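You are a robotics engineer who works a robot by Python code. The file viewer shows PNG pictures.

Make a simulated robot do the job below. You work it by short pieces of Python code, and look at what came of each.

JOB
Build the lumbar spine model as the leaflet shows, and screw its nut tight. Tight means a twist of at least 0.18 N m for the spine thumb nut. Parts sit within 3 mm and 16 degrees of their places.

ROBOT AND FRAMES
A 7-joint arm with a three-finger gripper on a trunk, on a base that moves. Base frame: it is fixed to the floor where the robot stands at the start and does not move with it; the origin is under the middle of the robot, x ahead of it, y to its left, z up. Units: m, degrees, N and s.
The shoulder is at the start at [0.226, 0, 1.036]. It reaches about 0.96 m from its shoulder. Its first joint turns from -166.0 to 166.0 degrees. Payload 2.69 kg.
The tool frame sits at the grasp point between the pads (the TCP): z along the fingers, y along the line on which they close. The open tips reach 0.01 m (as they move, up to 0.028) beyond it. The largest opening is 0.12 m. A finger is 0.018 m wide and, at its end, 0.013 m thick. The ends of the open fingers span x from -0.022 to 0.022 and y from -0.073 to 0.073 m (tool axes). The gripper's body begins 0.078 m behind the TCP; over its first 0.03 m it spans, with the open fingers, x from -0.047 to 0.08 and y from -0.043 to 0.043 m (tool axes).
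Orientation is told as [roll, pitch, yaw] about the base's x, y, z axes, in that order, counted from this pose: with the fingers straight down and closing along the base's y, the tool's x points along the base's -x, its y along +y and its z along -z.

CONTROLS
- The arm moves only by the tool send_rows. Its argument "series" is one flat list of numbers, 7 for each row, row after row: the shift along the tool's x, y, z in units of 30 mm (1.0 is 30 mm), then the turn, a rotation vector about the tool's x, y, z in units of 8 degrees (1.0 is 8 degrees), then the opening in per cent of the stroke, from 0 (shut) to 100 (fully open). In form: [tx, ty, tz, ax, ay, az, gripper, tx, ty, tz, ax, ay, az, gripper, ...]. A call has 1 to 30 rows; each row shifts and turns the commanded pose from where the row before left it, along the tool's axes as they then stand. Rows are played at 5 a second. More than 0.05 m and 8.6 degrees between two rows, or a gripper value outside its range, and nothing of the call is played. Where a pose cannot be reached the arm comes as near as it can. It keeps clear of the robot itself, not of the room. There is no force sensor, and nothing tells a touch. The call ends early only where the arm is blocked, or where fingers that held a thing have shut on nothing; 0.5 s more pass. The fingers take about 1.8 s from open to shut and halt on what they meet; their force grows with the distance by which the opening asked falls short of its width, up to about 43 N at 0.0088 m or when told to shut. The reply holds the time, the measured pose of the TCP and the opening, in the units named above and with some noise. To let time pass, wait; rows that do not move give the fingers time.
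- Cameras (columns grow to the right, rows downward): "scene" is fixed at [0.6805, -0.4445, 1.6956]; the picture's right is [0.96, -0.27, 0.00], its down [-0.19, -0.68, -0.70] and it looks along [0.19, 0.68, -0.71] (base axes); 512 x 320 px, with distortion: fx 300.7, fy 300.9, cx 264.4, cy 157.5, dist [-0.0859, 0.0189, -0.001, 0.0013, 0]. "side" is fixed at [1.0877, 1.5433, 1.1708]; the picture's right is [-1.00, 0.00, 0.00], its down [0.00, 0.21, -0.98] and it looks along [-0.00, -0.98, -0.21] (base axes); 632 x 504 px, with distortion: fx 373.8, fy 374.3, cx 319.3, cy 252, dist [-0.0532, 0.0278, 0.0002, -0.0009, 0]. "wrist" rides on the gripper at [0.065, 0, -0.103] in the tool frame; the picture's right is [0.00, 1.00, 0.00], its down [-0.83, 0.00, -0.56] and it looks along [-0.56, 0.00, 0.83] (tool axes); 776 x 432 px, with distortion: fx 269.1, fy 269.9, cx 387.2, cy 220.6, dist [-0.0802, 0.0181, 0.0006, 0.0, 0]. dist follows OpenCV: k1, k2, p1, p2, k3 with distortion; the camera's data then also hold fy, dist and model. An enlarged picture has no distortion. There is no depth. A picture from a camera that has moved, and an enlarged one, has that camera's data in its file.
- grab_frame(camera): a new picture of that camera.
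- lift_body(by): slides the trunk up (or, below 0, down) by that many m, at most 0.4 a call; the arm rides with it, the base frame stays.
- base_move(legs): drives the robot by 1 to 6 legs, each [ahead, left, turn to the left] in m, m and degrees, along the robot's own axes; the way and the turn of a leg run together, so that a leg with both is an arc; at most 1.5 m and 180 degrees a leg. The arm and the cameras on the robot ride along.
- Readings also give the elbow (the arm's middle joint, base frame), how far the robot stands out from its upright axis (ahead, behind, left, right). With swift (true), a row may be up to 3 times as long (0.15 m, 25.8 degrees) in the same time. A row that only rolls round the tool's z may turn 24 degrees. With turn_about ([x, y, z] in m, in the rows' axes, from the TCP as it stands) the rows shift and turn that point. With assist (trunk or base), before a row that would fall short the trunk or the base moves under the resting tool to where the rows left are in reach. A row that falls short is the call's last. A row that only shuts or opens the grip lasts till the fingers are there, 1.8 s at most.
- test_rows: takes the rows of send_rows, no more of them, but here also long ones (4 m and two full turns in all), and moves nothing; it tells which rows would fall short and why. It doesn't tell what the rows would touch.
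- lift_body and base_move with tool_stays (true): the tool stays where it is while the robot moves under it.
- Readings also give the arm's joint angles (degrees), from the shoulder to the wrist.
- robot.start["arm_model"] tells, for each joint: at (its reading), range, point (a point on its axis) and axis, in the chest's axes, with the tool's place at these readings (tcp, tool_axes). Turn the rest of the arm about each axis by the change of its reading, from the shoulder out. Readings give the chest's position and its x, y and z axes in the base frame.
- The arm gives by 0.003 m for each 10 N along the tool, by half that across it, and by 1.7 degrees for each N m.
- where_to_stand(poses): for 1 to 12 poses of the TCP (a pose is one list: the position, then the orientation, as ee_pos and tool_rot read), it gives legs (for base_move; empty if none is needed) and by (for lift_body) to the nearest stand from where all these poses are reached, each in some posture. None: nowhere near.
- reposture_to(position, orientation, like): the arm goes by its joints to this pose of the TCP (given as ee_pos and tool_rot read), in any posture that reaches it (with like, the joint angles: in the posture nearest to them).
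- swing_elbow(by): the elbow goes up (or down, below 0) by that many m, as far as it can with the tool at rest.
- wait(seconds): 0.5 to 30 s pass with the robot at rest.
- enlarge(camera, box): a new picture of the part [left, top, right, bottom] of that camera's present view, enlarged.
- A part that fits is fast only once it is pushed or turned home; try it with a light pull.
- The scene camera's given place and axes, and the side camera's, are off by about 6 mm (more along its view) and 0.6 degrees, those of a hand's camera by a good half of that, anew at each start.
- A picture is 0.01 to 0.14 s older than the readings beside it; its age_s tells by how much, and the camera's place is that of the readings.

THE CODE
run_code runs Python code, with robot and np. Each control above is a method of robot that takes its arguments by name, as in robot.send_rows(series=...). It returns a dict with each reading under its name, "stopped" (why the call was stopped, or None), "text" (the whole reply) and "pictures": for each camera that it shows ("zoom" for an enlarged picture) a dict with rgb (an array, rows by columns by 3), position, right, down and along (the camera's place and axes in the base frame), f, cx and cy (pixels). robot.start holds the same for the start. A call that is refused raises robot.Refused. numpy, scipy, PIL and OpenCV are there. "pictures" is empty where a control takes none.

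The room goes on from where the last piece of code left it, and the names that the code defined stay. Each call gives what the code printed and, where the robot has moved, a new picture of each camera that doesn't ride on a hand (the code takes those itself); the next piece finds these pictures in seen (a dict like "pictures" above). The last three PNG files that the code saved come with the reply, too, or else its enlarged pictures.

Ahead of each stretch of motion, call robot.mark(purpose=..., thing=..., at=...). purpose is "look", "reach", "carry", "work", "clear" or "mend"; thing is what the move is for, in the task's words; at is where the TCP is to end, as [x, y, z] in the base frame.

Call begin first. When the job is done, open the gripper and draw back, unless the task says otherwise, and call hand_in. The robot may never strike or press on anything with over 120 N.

Request:
begin()

```text
The code runs in /workdir/runs/start0.
time_s: 0.0
ee_pos: [0.3104, 0.3037, 1.0564]
tool_rot: [0.0, 0.0, 0.0]
opening: 0.1199
joint angles: [-8.8, 105.8, -53.8, 122.9, -55.4, 109.2, -37.0]
elbow: [0.5578, 0.0796, 1.1551]
trunk travel left (down, up): [-0.613, 0.0]
robot x, y, heading: [-0.0055, -0.0018, 0.2]
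stands out: [0.63, 0.306, 0.386, 0.306]
chest position: [0.1256, 0.0, 1.0363]
chest axes: [[1.0, 0.0, 0.0], [0.0, 1.0, 0.0], [0.0, 0.0, 1.0]]
at 0 s; pictures: scene, side
```

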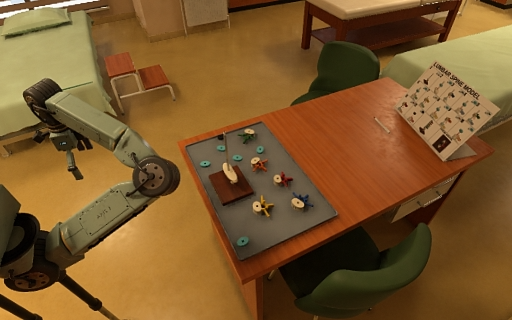

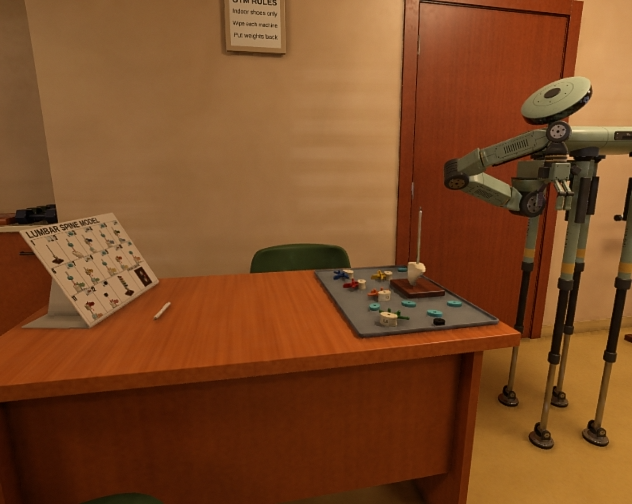

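```python
from PIL import Image
print(robot.start.keys())
print(robot.start['arm_model'])
a=robot.enlarge(camera='scene',box=[390,55,505,170])
print(a['text'])
z=a['pictures']['zoom']; print({k:v for k,v in z.items() if k!='rgb'}, z['rgb'].shape)
Image.fromarray(z['rgb']).save('leaf_scene.png')
a=robot.enlarge(camera='side',box=[15,205,165,335])
Image.fromarray(a['pictures']['zoom']['rgb']).save('leaf_side.png')
a=robot.enlarge(camera='scene',box=[180,110,345,265])
Image.fromarray(a['pictures']['zoom']['rgb']).save('tray.png')
```

```text
dict_keys(['stopped', 'text', 'time_s', 'ee_pos', 'tool_rot', 'opening', 'joint angles', 'elbow', 'trunk travel left (down, up)', 'robot x, y, heading', 'stands out', 'chest position', 'chest axes', 'pictures', 'arm_model'])
{'at': [-8.83, 105.8, -53.84, 122.89, -55.36, 109.18, -37.03], 'range': [[-164.0, 164.0], [-66.0, 124.0], [-147.0, 147.0], [2.0, 147.0], [-164.0, 164.0], [-115.0, 115.0], [-172.0, 172.0]], 'point': [[0.1, 0.0, 0.1], [0.1, 0.0, 0.0], [0.2027, 0.016, 0.0294], [0.4323, 0.0805, 0.1181], [0.3682, 0.1652, 0.1749], [0.1837, 0.3045, 0.2554], [0.1837, 0.3045, 0.1854]], 'axis': [[0.0, 0.0, -1.0], [0.1535, -0.9881, 0.0], [0.9508, 0.1477, 0.2723], [-0.1267, -0.6167, 0.7769], [-0.7537, 0.5691, 0.3288], [-0.6027, -0.798, -0.0002], [-0.0002, 0.0004, -1.0]], 'slides': [False, False, False, False, False, False, False], 'tcp': [0.1837, 0.3046, 0.02], 'tool_axes': [[-1.0, 0.0005, 0.0002], [0.0005, 1.0, 0.0004], [-0.0002, 0.0004, -1.0]]}
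2.63 times; it has an f, cx and cy of its own
{'position': array([ 0.6805, -0.4445,  1.6956]), 'right': array([ 0.9619, -0.2735,  0.    ]), 'down': array([-0.1943, -0.6835, -0.7036]), 'along': array([ 0.1925,  0.6768, -0.7105]), 'f': 791.3, 'cx': -246.6, 'cy': 284.8, 'age_s': 0.046} (320, 512, 3)
at 0 s; pictures: leaf_scene.png, leaf_side.png, tray.png
```

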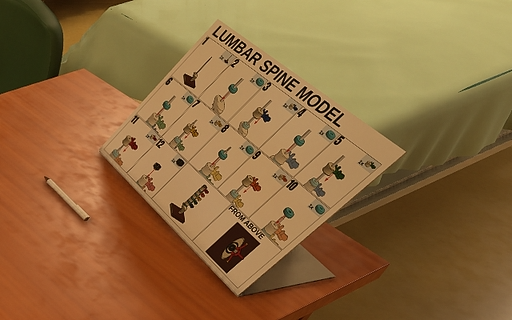

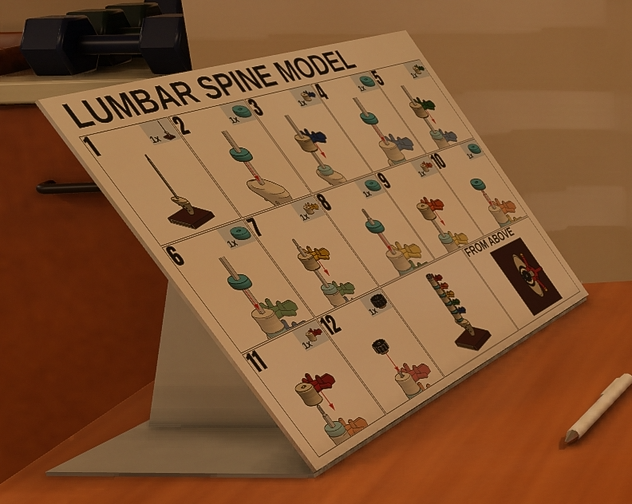

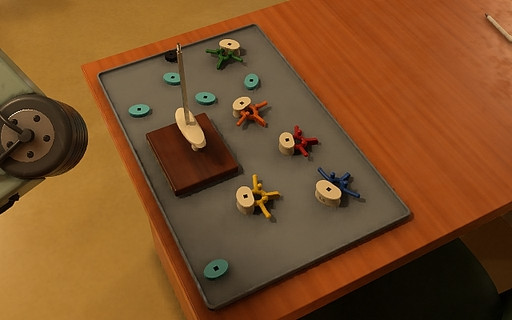

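```python
def zoom(cam,box,name,scale=2):
    a=robot.enlarge(camera=cam,box=box); z=a['pictures']['zoom']
    im=Image.fromarray(z['rgb']); 
    if scale!=1: im=im.resize((int(im.width*scale),int(im.height*scale)),Image.LANCZOS)
    if name: im.save(name)
    return z
zoom('side',[25,220,105,285],'l1.png')
zoom('side',[75,210,155,275],'l2.png')
zoom('side',[70,255,160,330],'l3.png')
```

```text
at 0 s; pictures: l1.png, l2.png, l3.png
```

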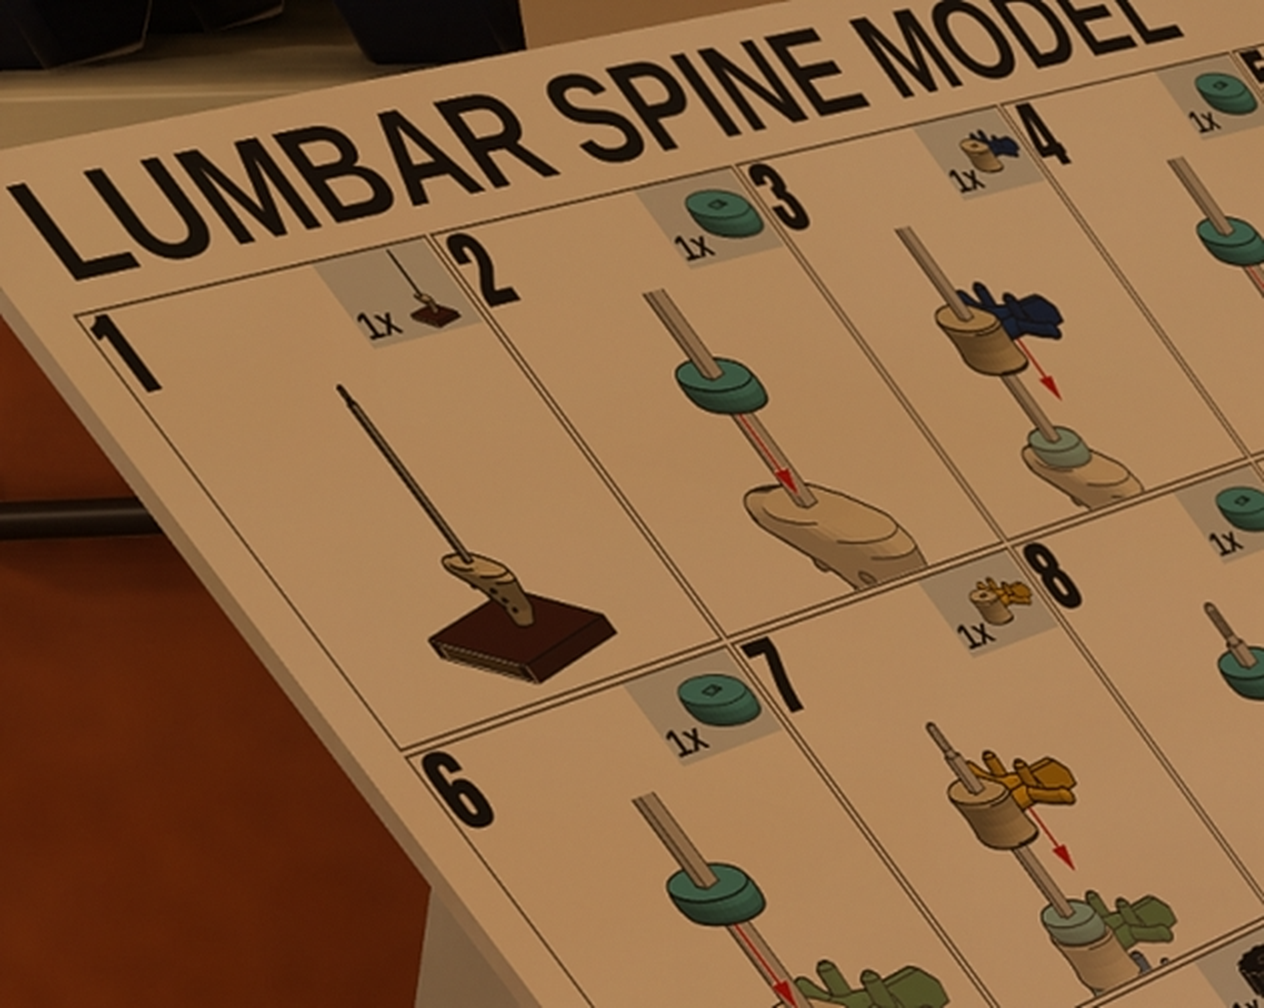

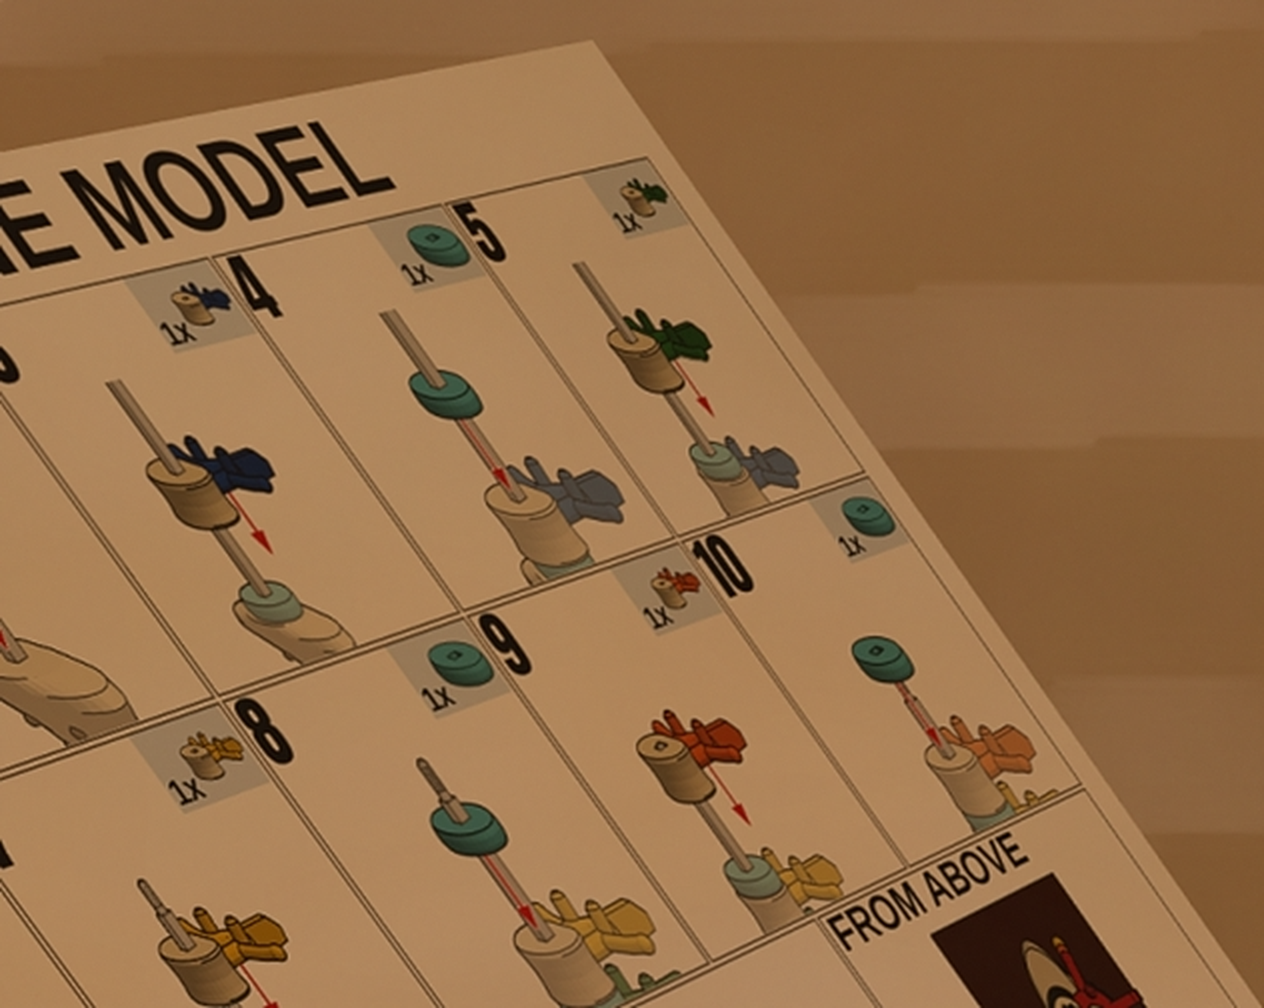

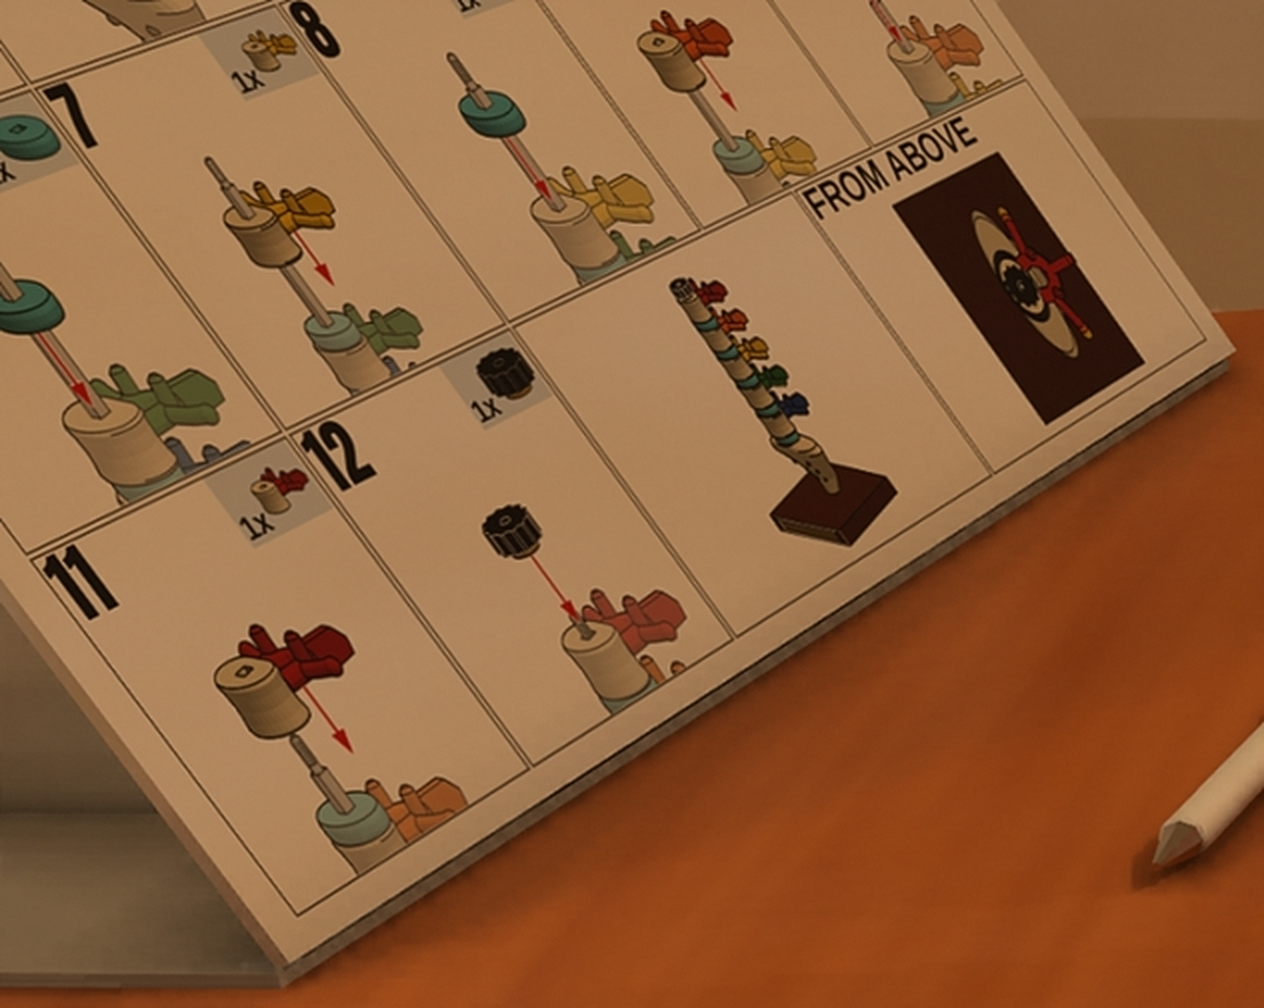

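```python
zoom('scene',[393,62,478,115],'l1.png',2.5)
zoom('scene',[420,80,505,133],'l2.png',2.5)
zoom('scene',[393,108,478,161],'l3.png',2.5)
```

```text
at 0 s; pictures: l1.png, l2.png, l3.png
```

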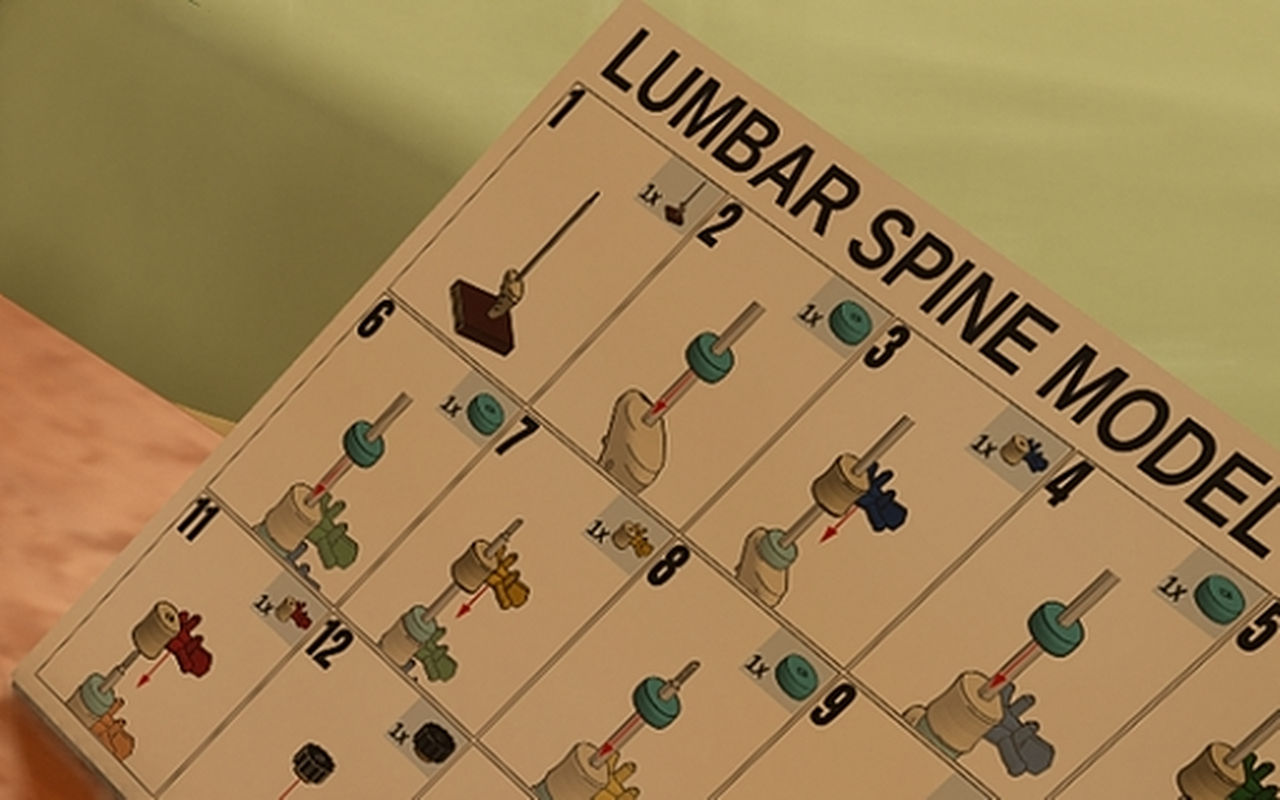

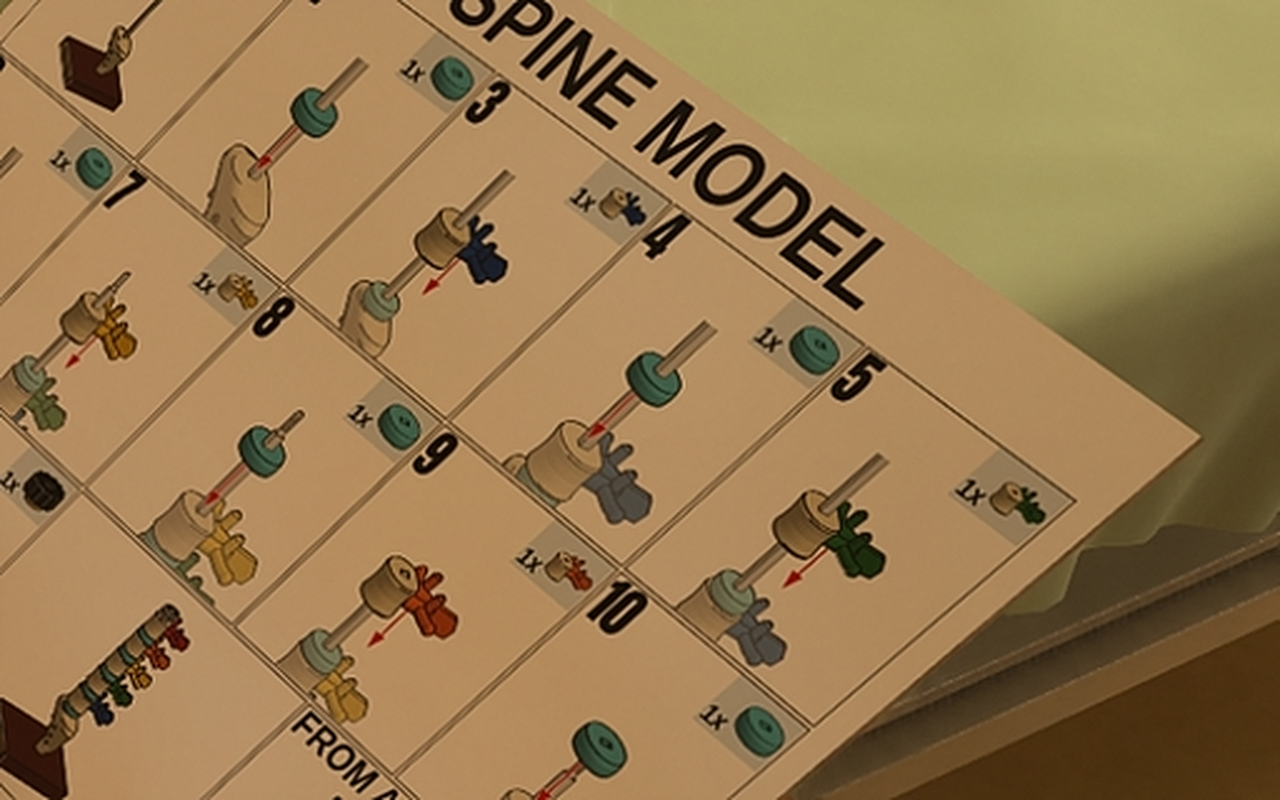

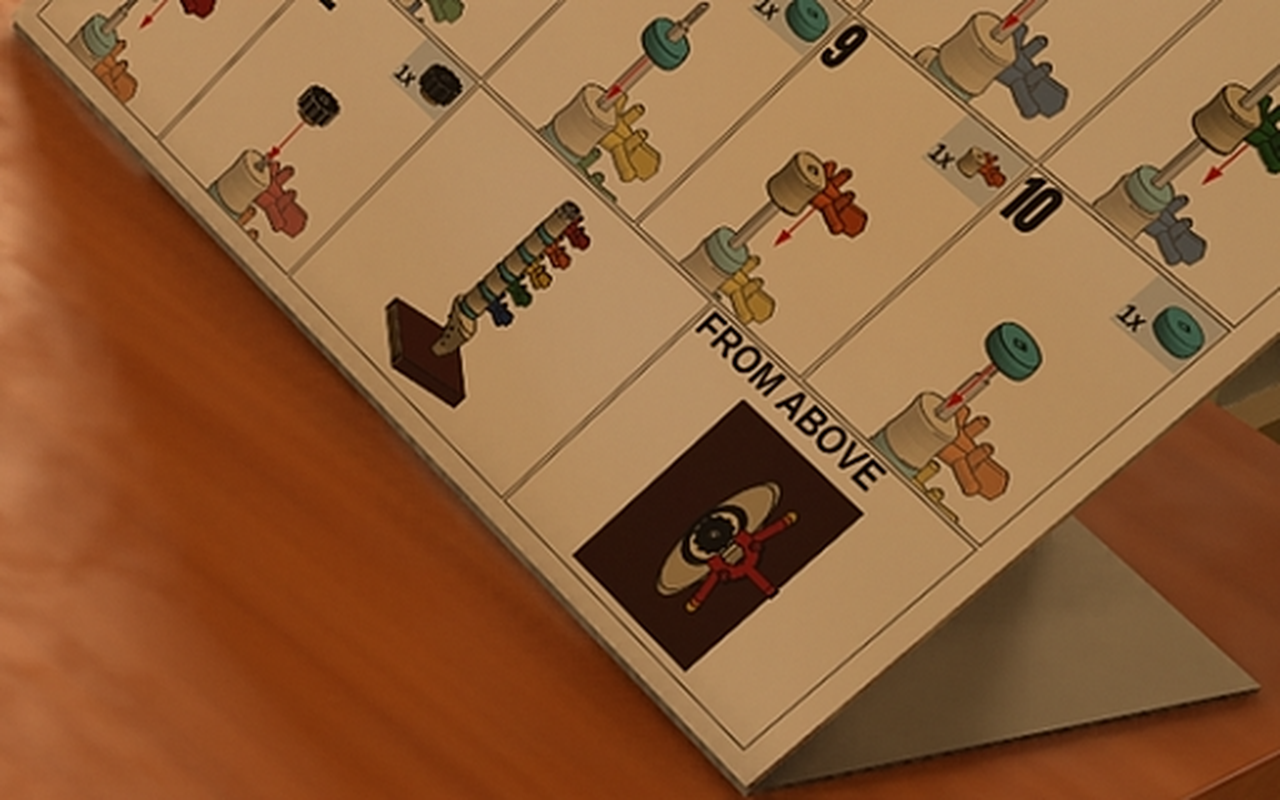

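```python
Zs1=zoom('scene',[190,120,275,173],'l1.png',2.5)
Zs2=zoom('scene',[200,155,285,208],'l2.png',2.5)
Zs3=zoom('scene',[240,167,325,220],'l3.png',2.5)
```

```text
at 0 s; pictures: l1.png, l2.png, l3.png
```

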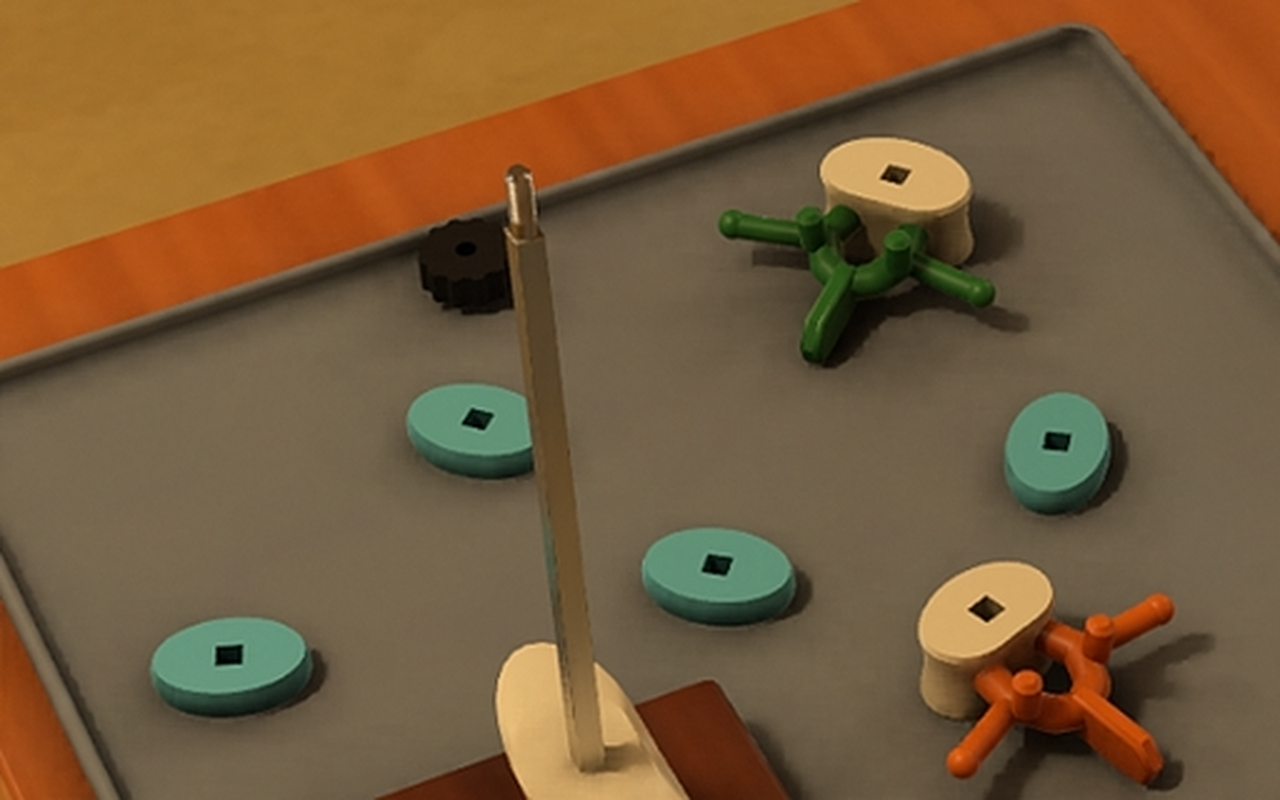

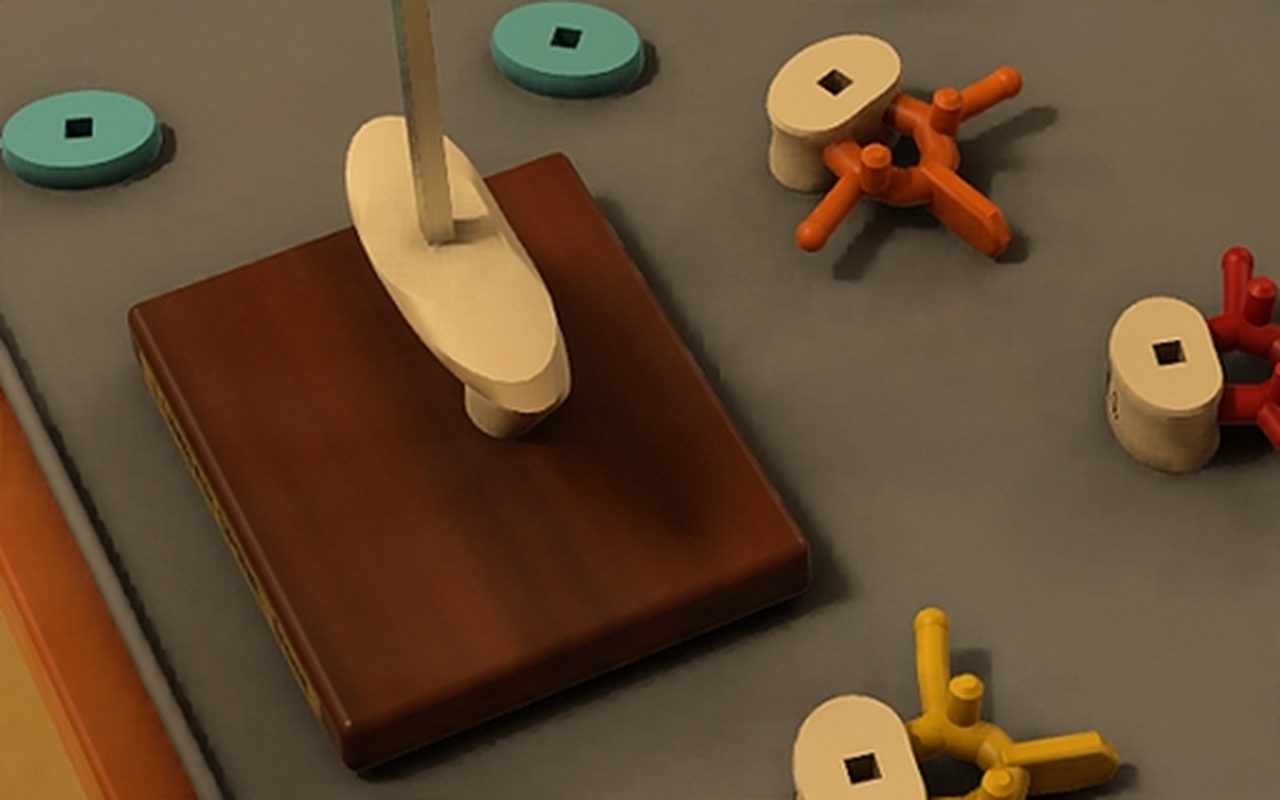

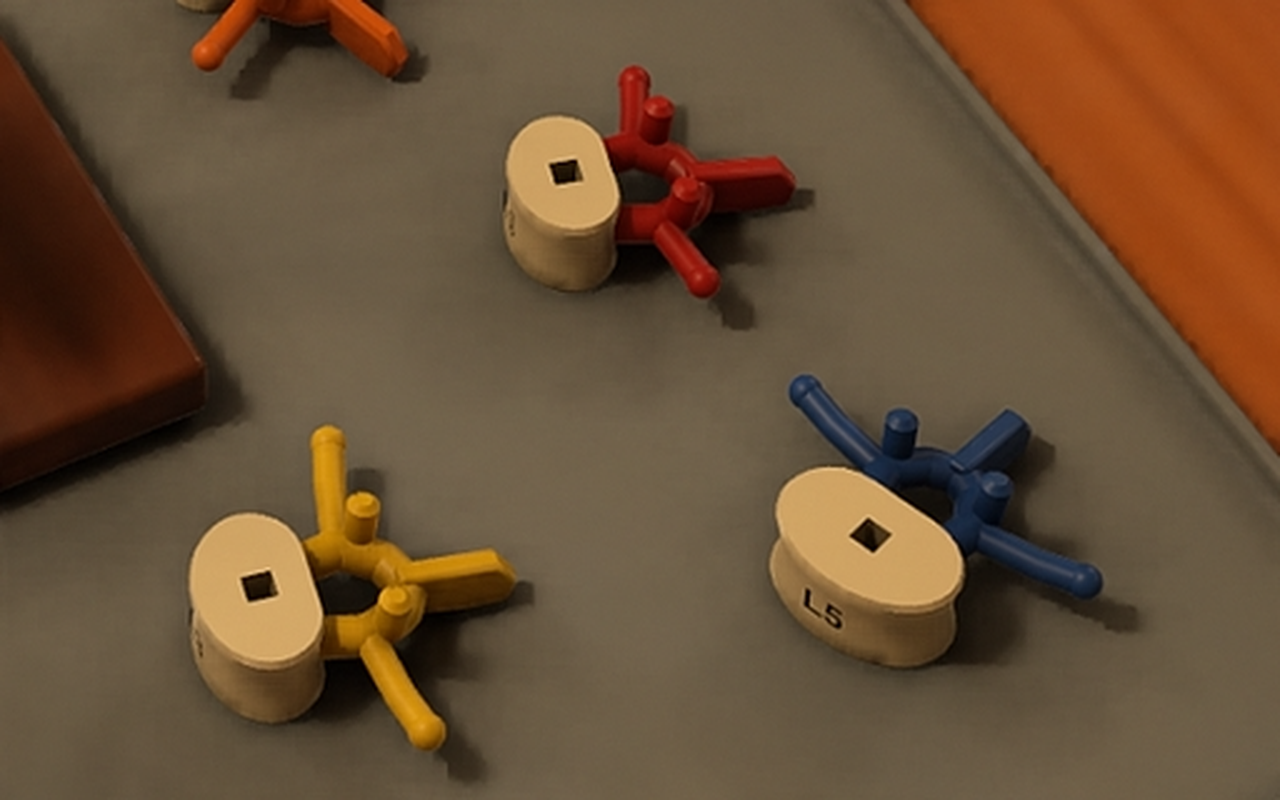

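```python
Zd1=zoom('side',[360,200,480,305],'l1.png',2)
Zd2=zoom('side',[365,258,470,342],'l2.png',2)
Zd3=zoom('side',[315,250,420,334],'l3.png',2)
```

```text
at 0 s; pictures: l1.png, l2.png, l3.png
```

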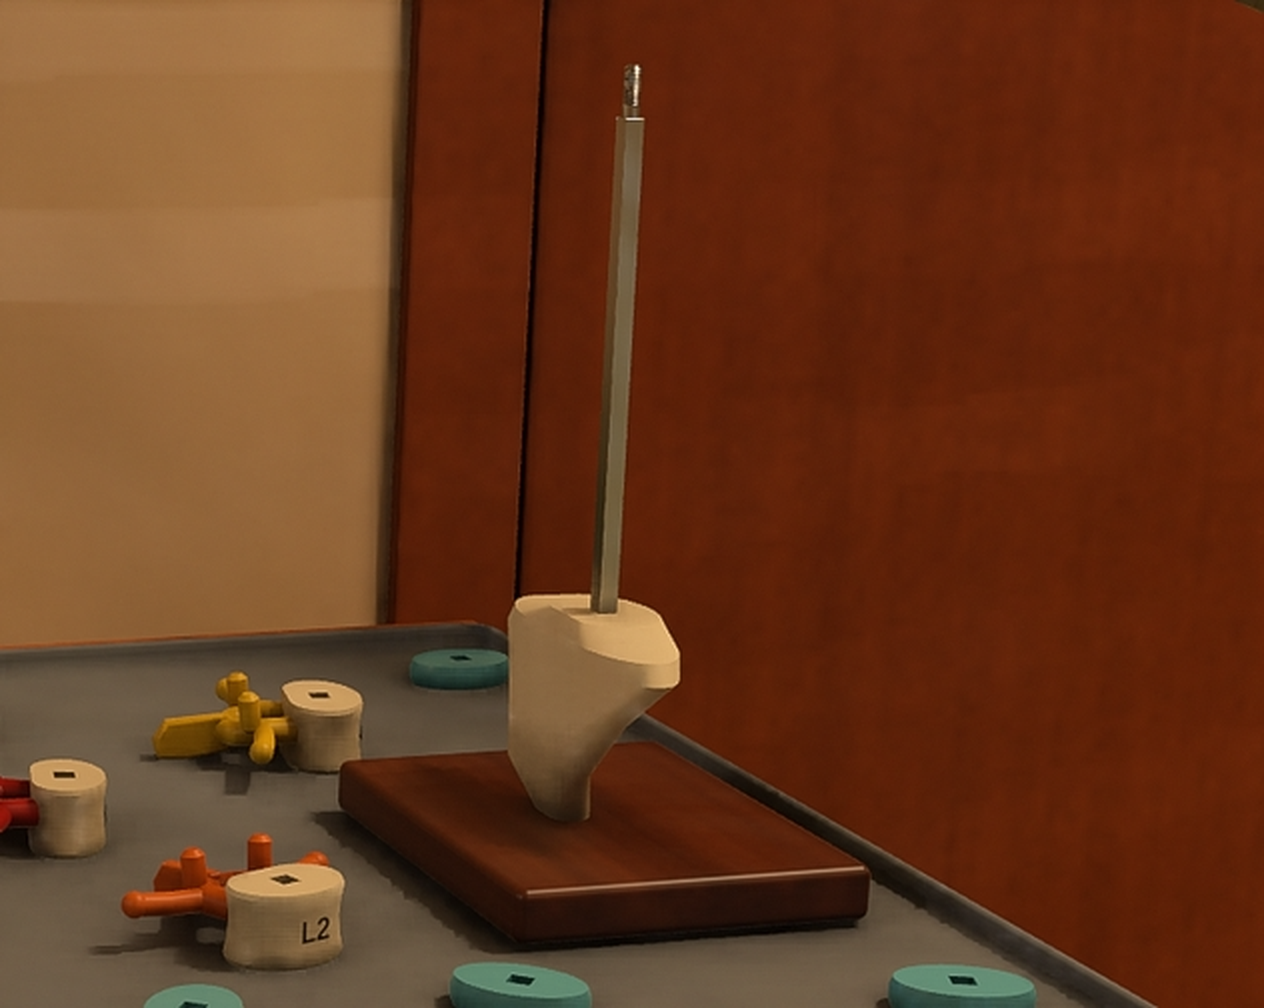

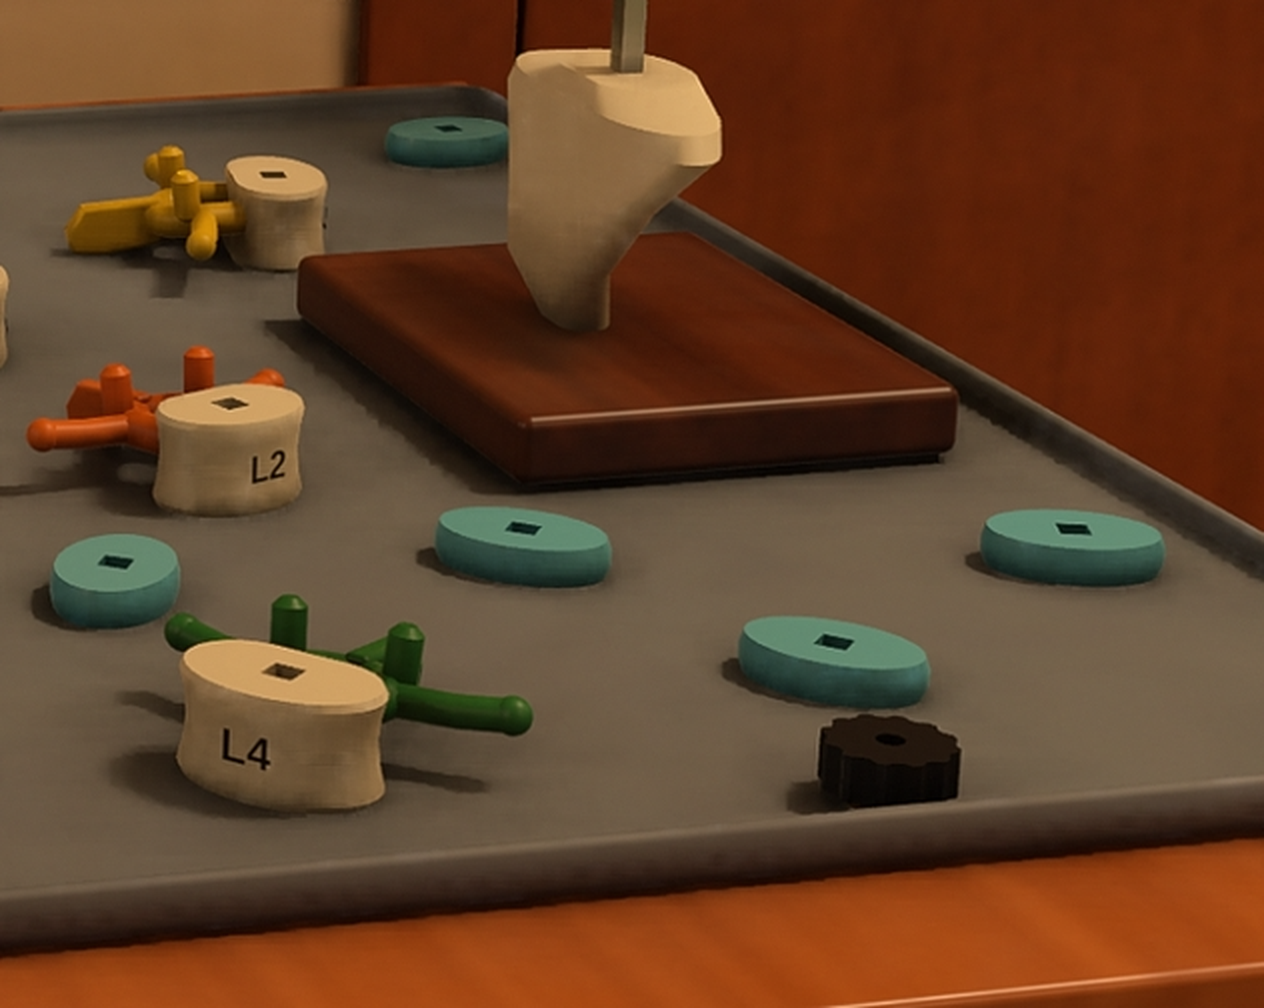

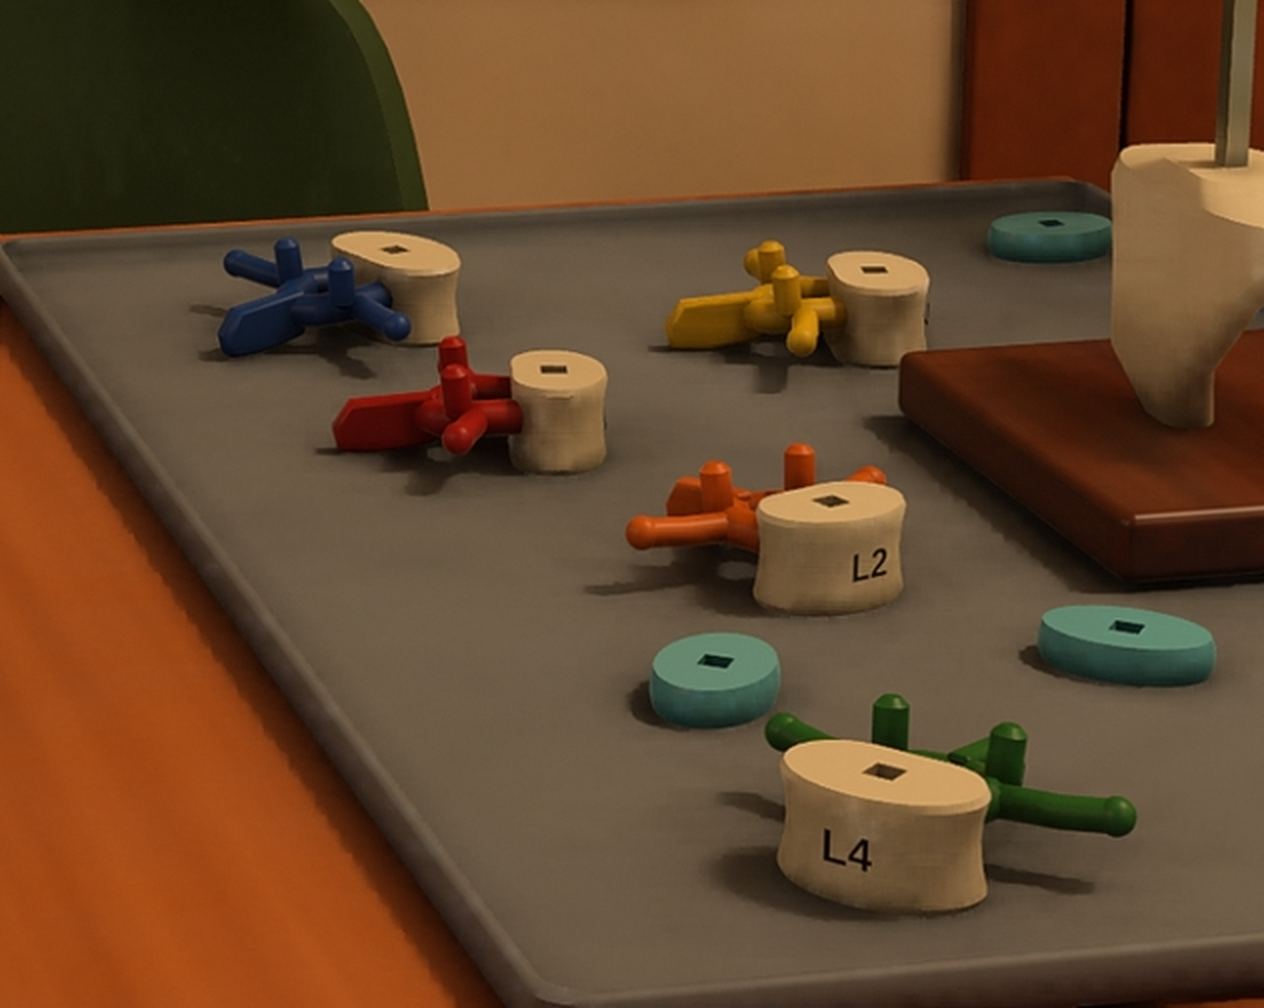

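```python
import cv2
from scipy.spatial.transform import Rotation as Rot
def ray(z,u,v,s=1):
    # pixel coords in an image scaled by s
    u=(u+0.5)/s-0.5; v=(v+0.5)/s-0.5
    d=np.array(z['along'])+np.array(z['right'])*(u-z['cx'])/z['f']+np.array(z['down'])*(v-z['cy'])/z['f']
    return np.array(z['position']),d/np.linalg.norm(d)
def tri(*rays):
    A=np.zeros((3,3));b=np.zeros(3)
    for p,d in rays:
        M=np.eye(3)-np.outer(d,d);A+=M;b+=M@p
    x=np.linalg.solve(A,b)
    return x,[float(np.linalg.norm((np.eye(3)-np.outer(d,d))@(x-p))) for p,d in rays]
def onz(r,z):
    p,d=r; return p+d*(z-p[2])/d[2]
np.set_printoptions(precision=4,suppress=True,linewidth=160)
pts={'tip':((Zs1,518,170,2.5),(Zd1,632,66,2)),
'shoulder':((Zs1,524,235,2.5),(Zd1,630,118,2)),
'rodbase':((Zs1,588,762,2.5),(Zd1,604,610,2)),
'green':((Zs1,895,174,2.5),(Zd2,283,671,2)),
'orange':((Zs1,986,608,2.5),(Zd2,230,403,2)),
'dA':((Zs1,229,654,2.5),(Zd2,1073,529,2)),
'dB':((Zs1,478,419,2.5),(Zd2,833,641,2)),
'dC':((Zs1,717,564,2.5),(Zd2,523,527,2)),
'dD':((Zs1,1056,441,2.5),(Zd2,115,562,2)),
'nut':((Zs1,465,248,2.5),(Zd2,890,739,2)),
'red':((Zs3,566,171,2.5),(Zd3,553,369,2)),
'yellow':((Zs3,259,585,2.5),(Zd3,874,269,2)),
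'blue':((Zs3,870,535,2.5),(Zd3,395,249,2)),
}
for k,(a,b) in pts.items():
    print(k,*tri(ray(*a),ray(*b)))
w=robot.grab_frame(camera='wrist'); print(w['text']); wp=w['pictures']['wrist']; print({k:v for k,v in wp.items() if k!='rgb'})
Image.fromarray(wp['rgb']).save('w.png')
zoom('side',[500,130,610,230],'l1.png',2)
zoom('scene',[15,110,135,190],'l2.png',2)
```

```text
tip [0.7564 0.3192 1.0567] [0.0036005246022772267, 0.0036005246022771044]
shoulder [0.7558 0.3182 1.0388] [0.003619298908133202, 0.0036192989081331732]
rodbase [0.7553 0.3187 0.8646] [0.00374176273719995, 0.0037417627372000935]
green [0.9011 0.5978 0.7939] [0.002863538697833346, 0.0028635386978330605]
orange [0.8805 0.4085 0.7949] [0.0029695168369009827, 0.0029695168369008214]
dA [0.6742 0.4659 0.7789] [0.0038562131331335452, 0.003856213133133463]
dB [0.7588 0.5418 0.7785] [0.003554874128376838, 0.003554874128376778]
dC [0.8141 0.4622 0.7789] [0.003331718752772448, 0.0033317187527724503]
dD [0.9218 0.4849 0.7782] [0.0026278181064957554, 0.0026278181064957108]
nut [0.7681 0.6134 0.7832] [0.0034472966654391104, 0.003447296665438969]
red [0.9405 0.2875 0.7954] [0.002491380084872917, 0.0024913800848730397]
yellow [0.8279 0.1815 0.7962] [0.0031171882969149244, 0.003117188296915064]
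blue [0.9763 0.1545 0.7959] [0.0024482336951926697, 0.0024482336951928137]
taken
{'position': array([0.2455, 0.3037, 1.1599]), 'right': array([-0.0056,  1.    ,  0.0004]), 'down': array([0.8307, 0.0044, 0.5568]), 'along': array([ 0.5567,  0.0034, -0.8307]), 'f': 269.1, 'cx': 387.2, 'cy': 220.6, 'fy': 269.9, 'dist': array([-0.0802,  0.0181,  0.0006,  0.    ,  0.    ]), 'model': 'radial', 'age_s': 0.045}
at 0 s; pictures: w.png, l1.png, l2.png
```

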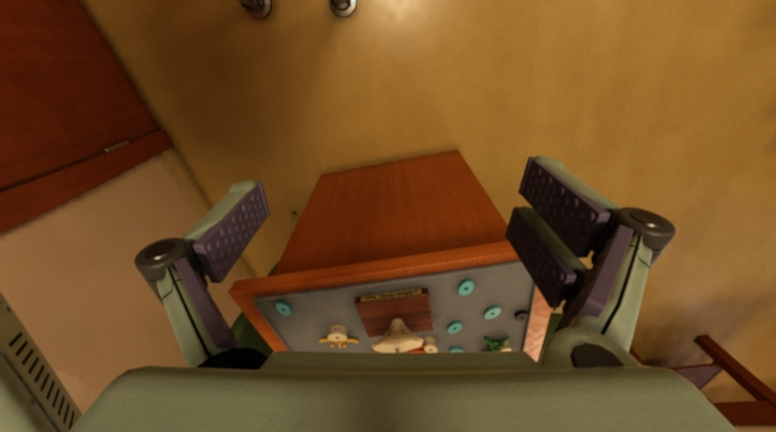

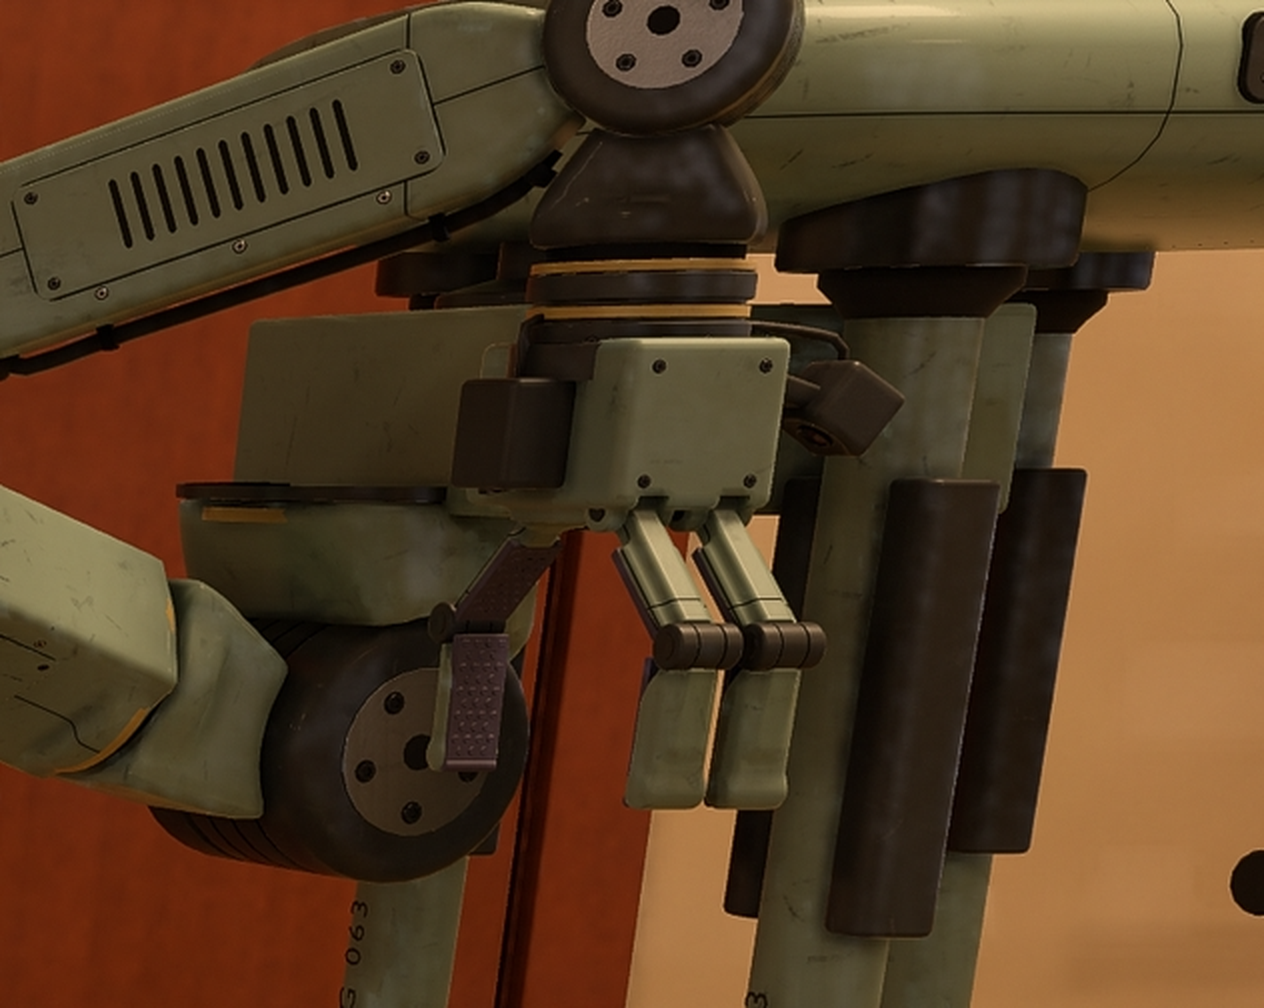

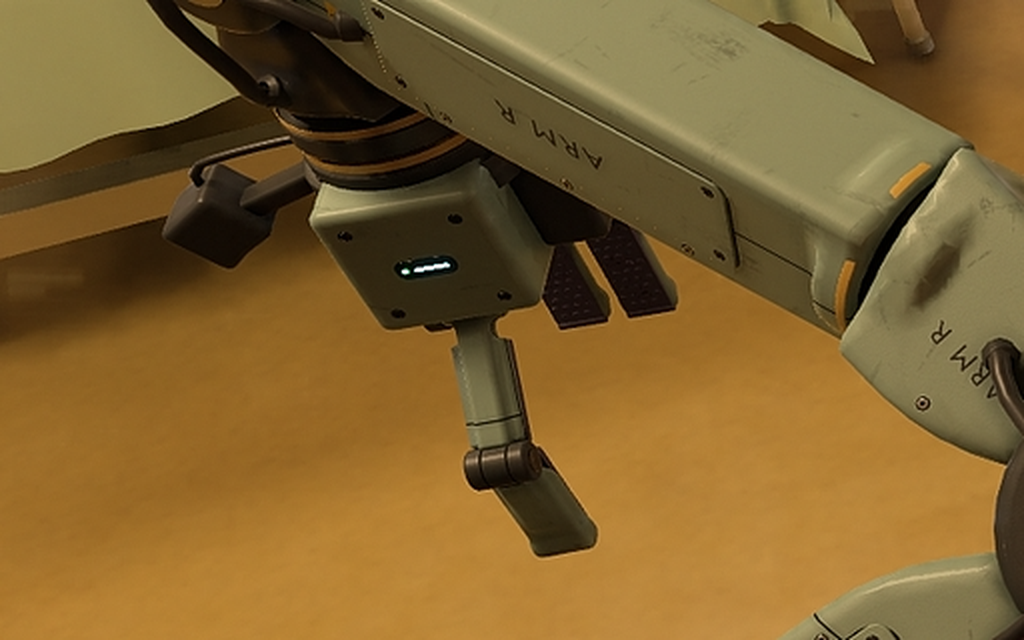

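```python
import time
t0=time.time()
for i in range(6):
    w=robot.grab_frame(camera='wrist'); wp=w['pictures']['wrist']
    print({k:v for k,v in w.items() if k not in('pictures',)}, wp['position'],wp['right'],wp['along'])
print(time.time()-t0)
z=zoom('wrist',[350,265,530,365],'l1.png',1.6); print({k:v for k,v in z.items() if k!='rgb'})
Zs4=zoom('scene',[205,210,290,263],'l2.png',2.5)
print([m for m in dir(robot) if not m.startswith('_')])
```

```text
{'stopped': None, 'text': 'taken', 'taken': ''} [0.2455 0.3037 1.1599] [-0.0056  1.      0.0004] [ 0.5567  0.0034 -0.8307]
{'stopped': None, 'text': 'taken', 'taken': ''} [0.2455 0.3037 1.1599] [-0.0056  1.      0.0004] [ 0.5567  0.0034 -0.8307]
{'stopped': None, 'text': 'taken', 'taken': ''} [0.2455 0.3037 1.1599] [-0.0056  1.      0.0004] [ 0.5567  0.0034 -0.8307]
{'stopped': None, 'text': 'taken', 'taken': ''} [0.2455 0.3037 1.1599] [-0.0056  1.      0.0004] [ 0.5567  0.0034 -0.8307]
{'stopped': None, 'text': 'taken', 'taken': ''} [0.2455 0.3037 1.1599] [-0.0056  1.      0.0004] [ 0.5567  0.0034 -0.8307]
{'stopped': None, 'text': 'taken', 'taken': ''} [0.2455 0.3037 1.1599] [-0.0056  1.      0.0004] [ 0.5567  0.0034 -0.8307]
3.5416462421417236
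{'position': array([0.2455, 0.3037, 1.1599]), 'right': array([-0.0056,  1.    ,  0.0004]), 'down': array([0.8307, 0.0044, 0.5568]), 'along': array([ 0.5567,  0.0034, -0.8307]), 'f': 1110.0, 'cx': 158.9, 'cy': -183.4, 'age_s': 0.045}
['Refused', 'start']
at 0 s; pictures: l1.png, l2.png
```

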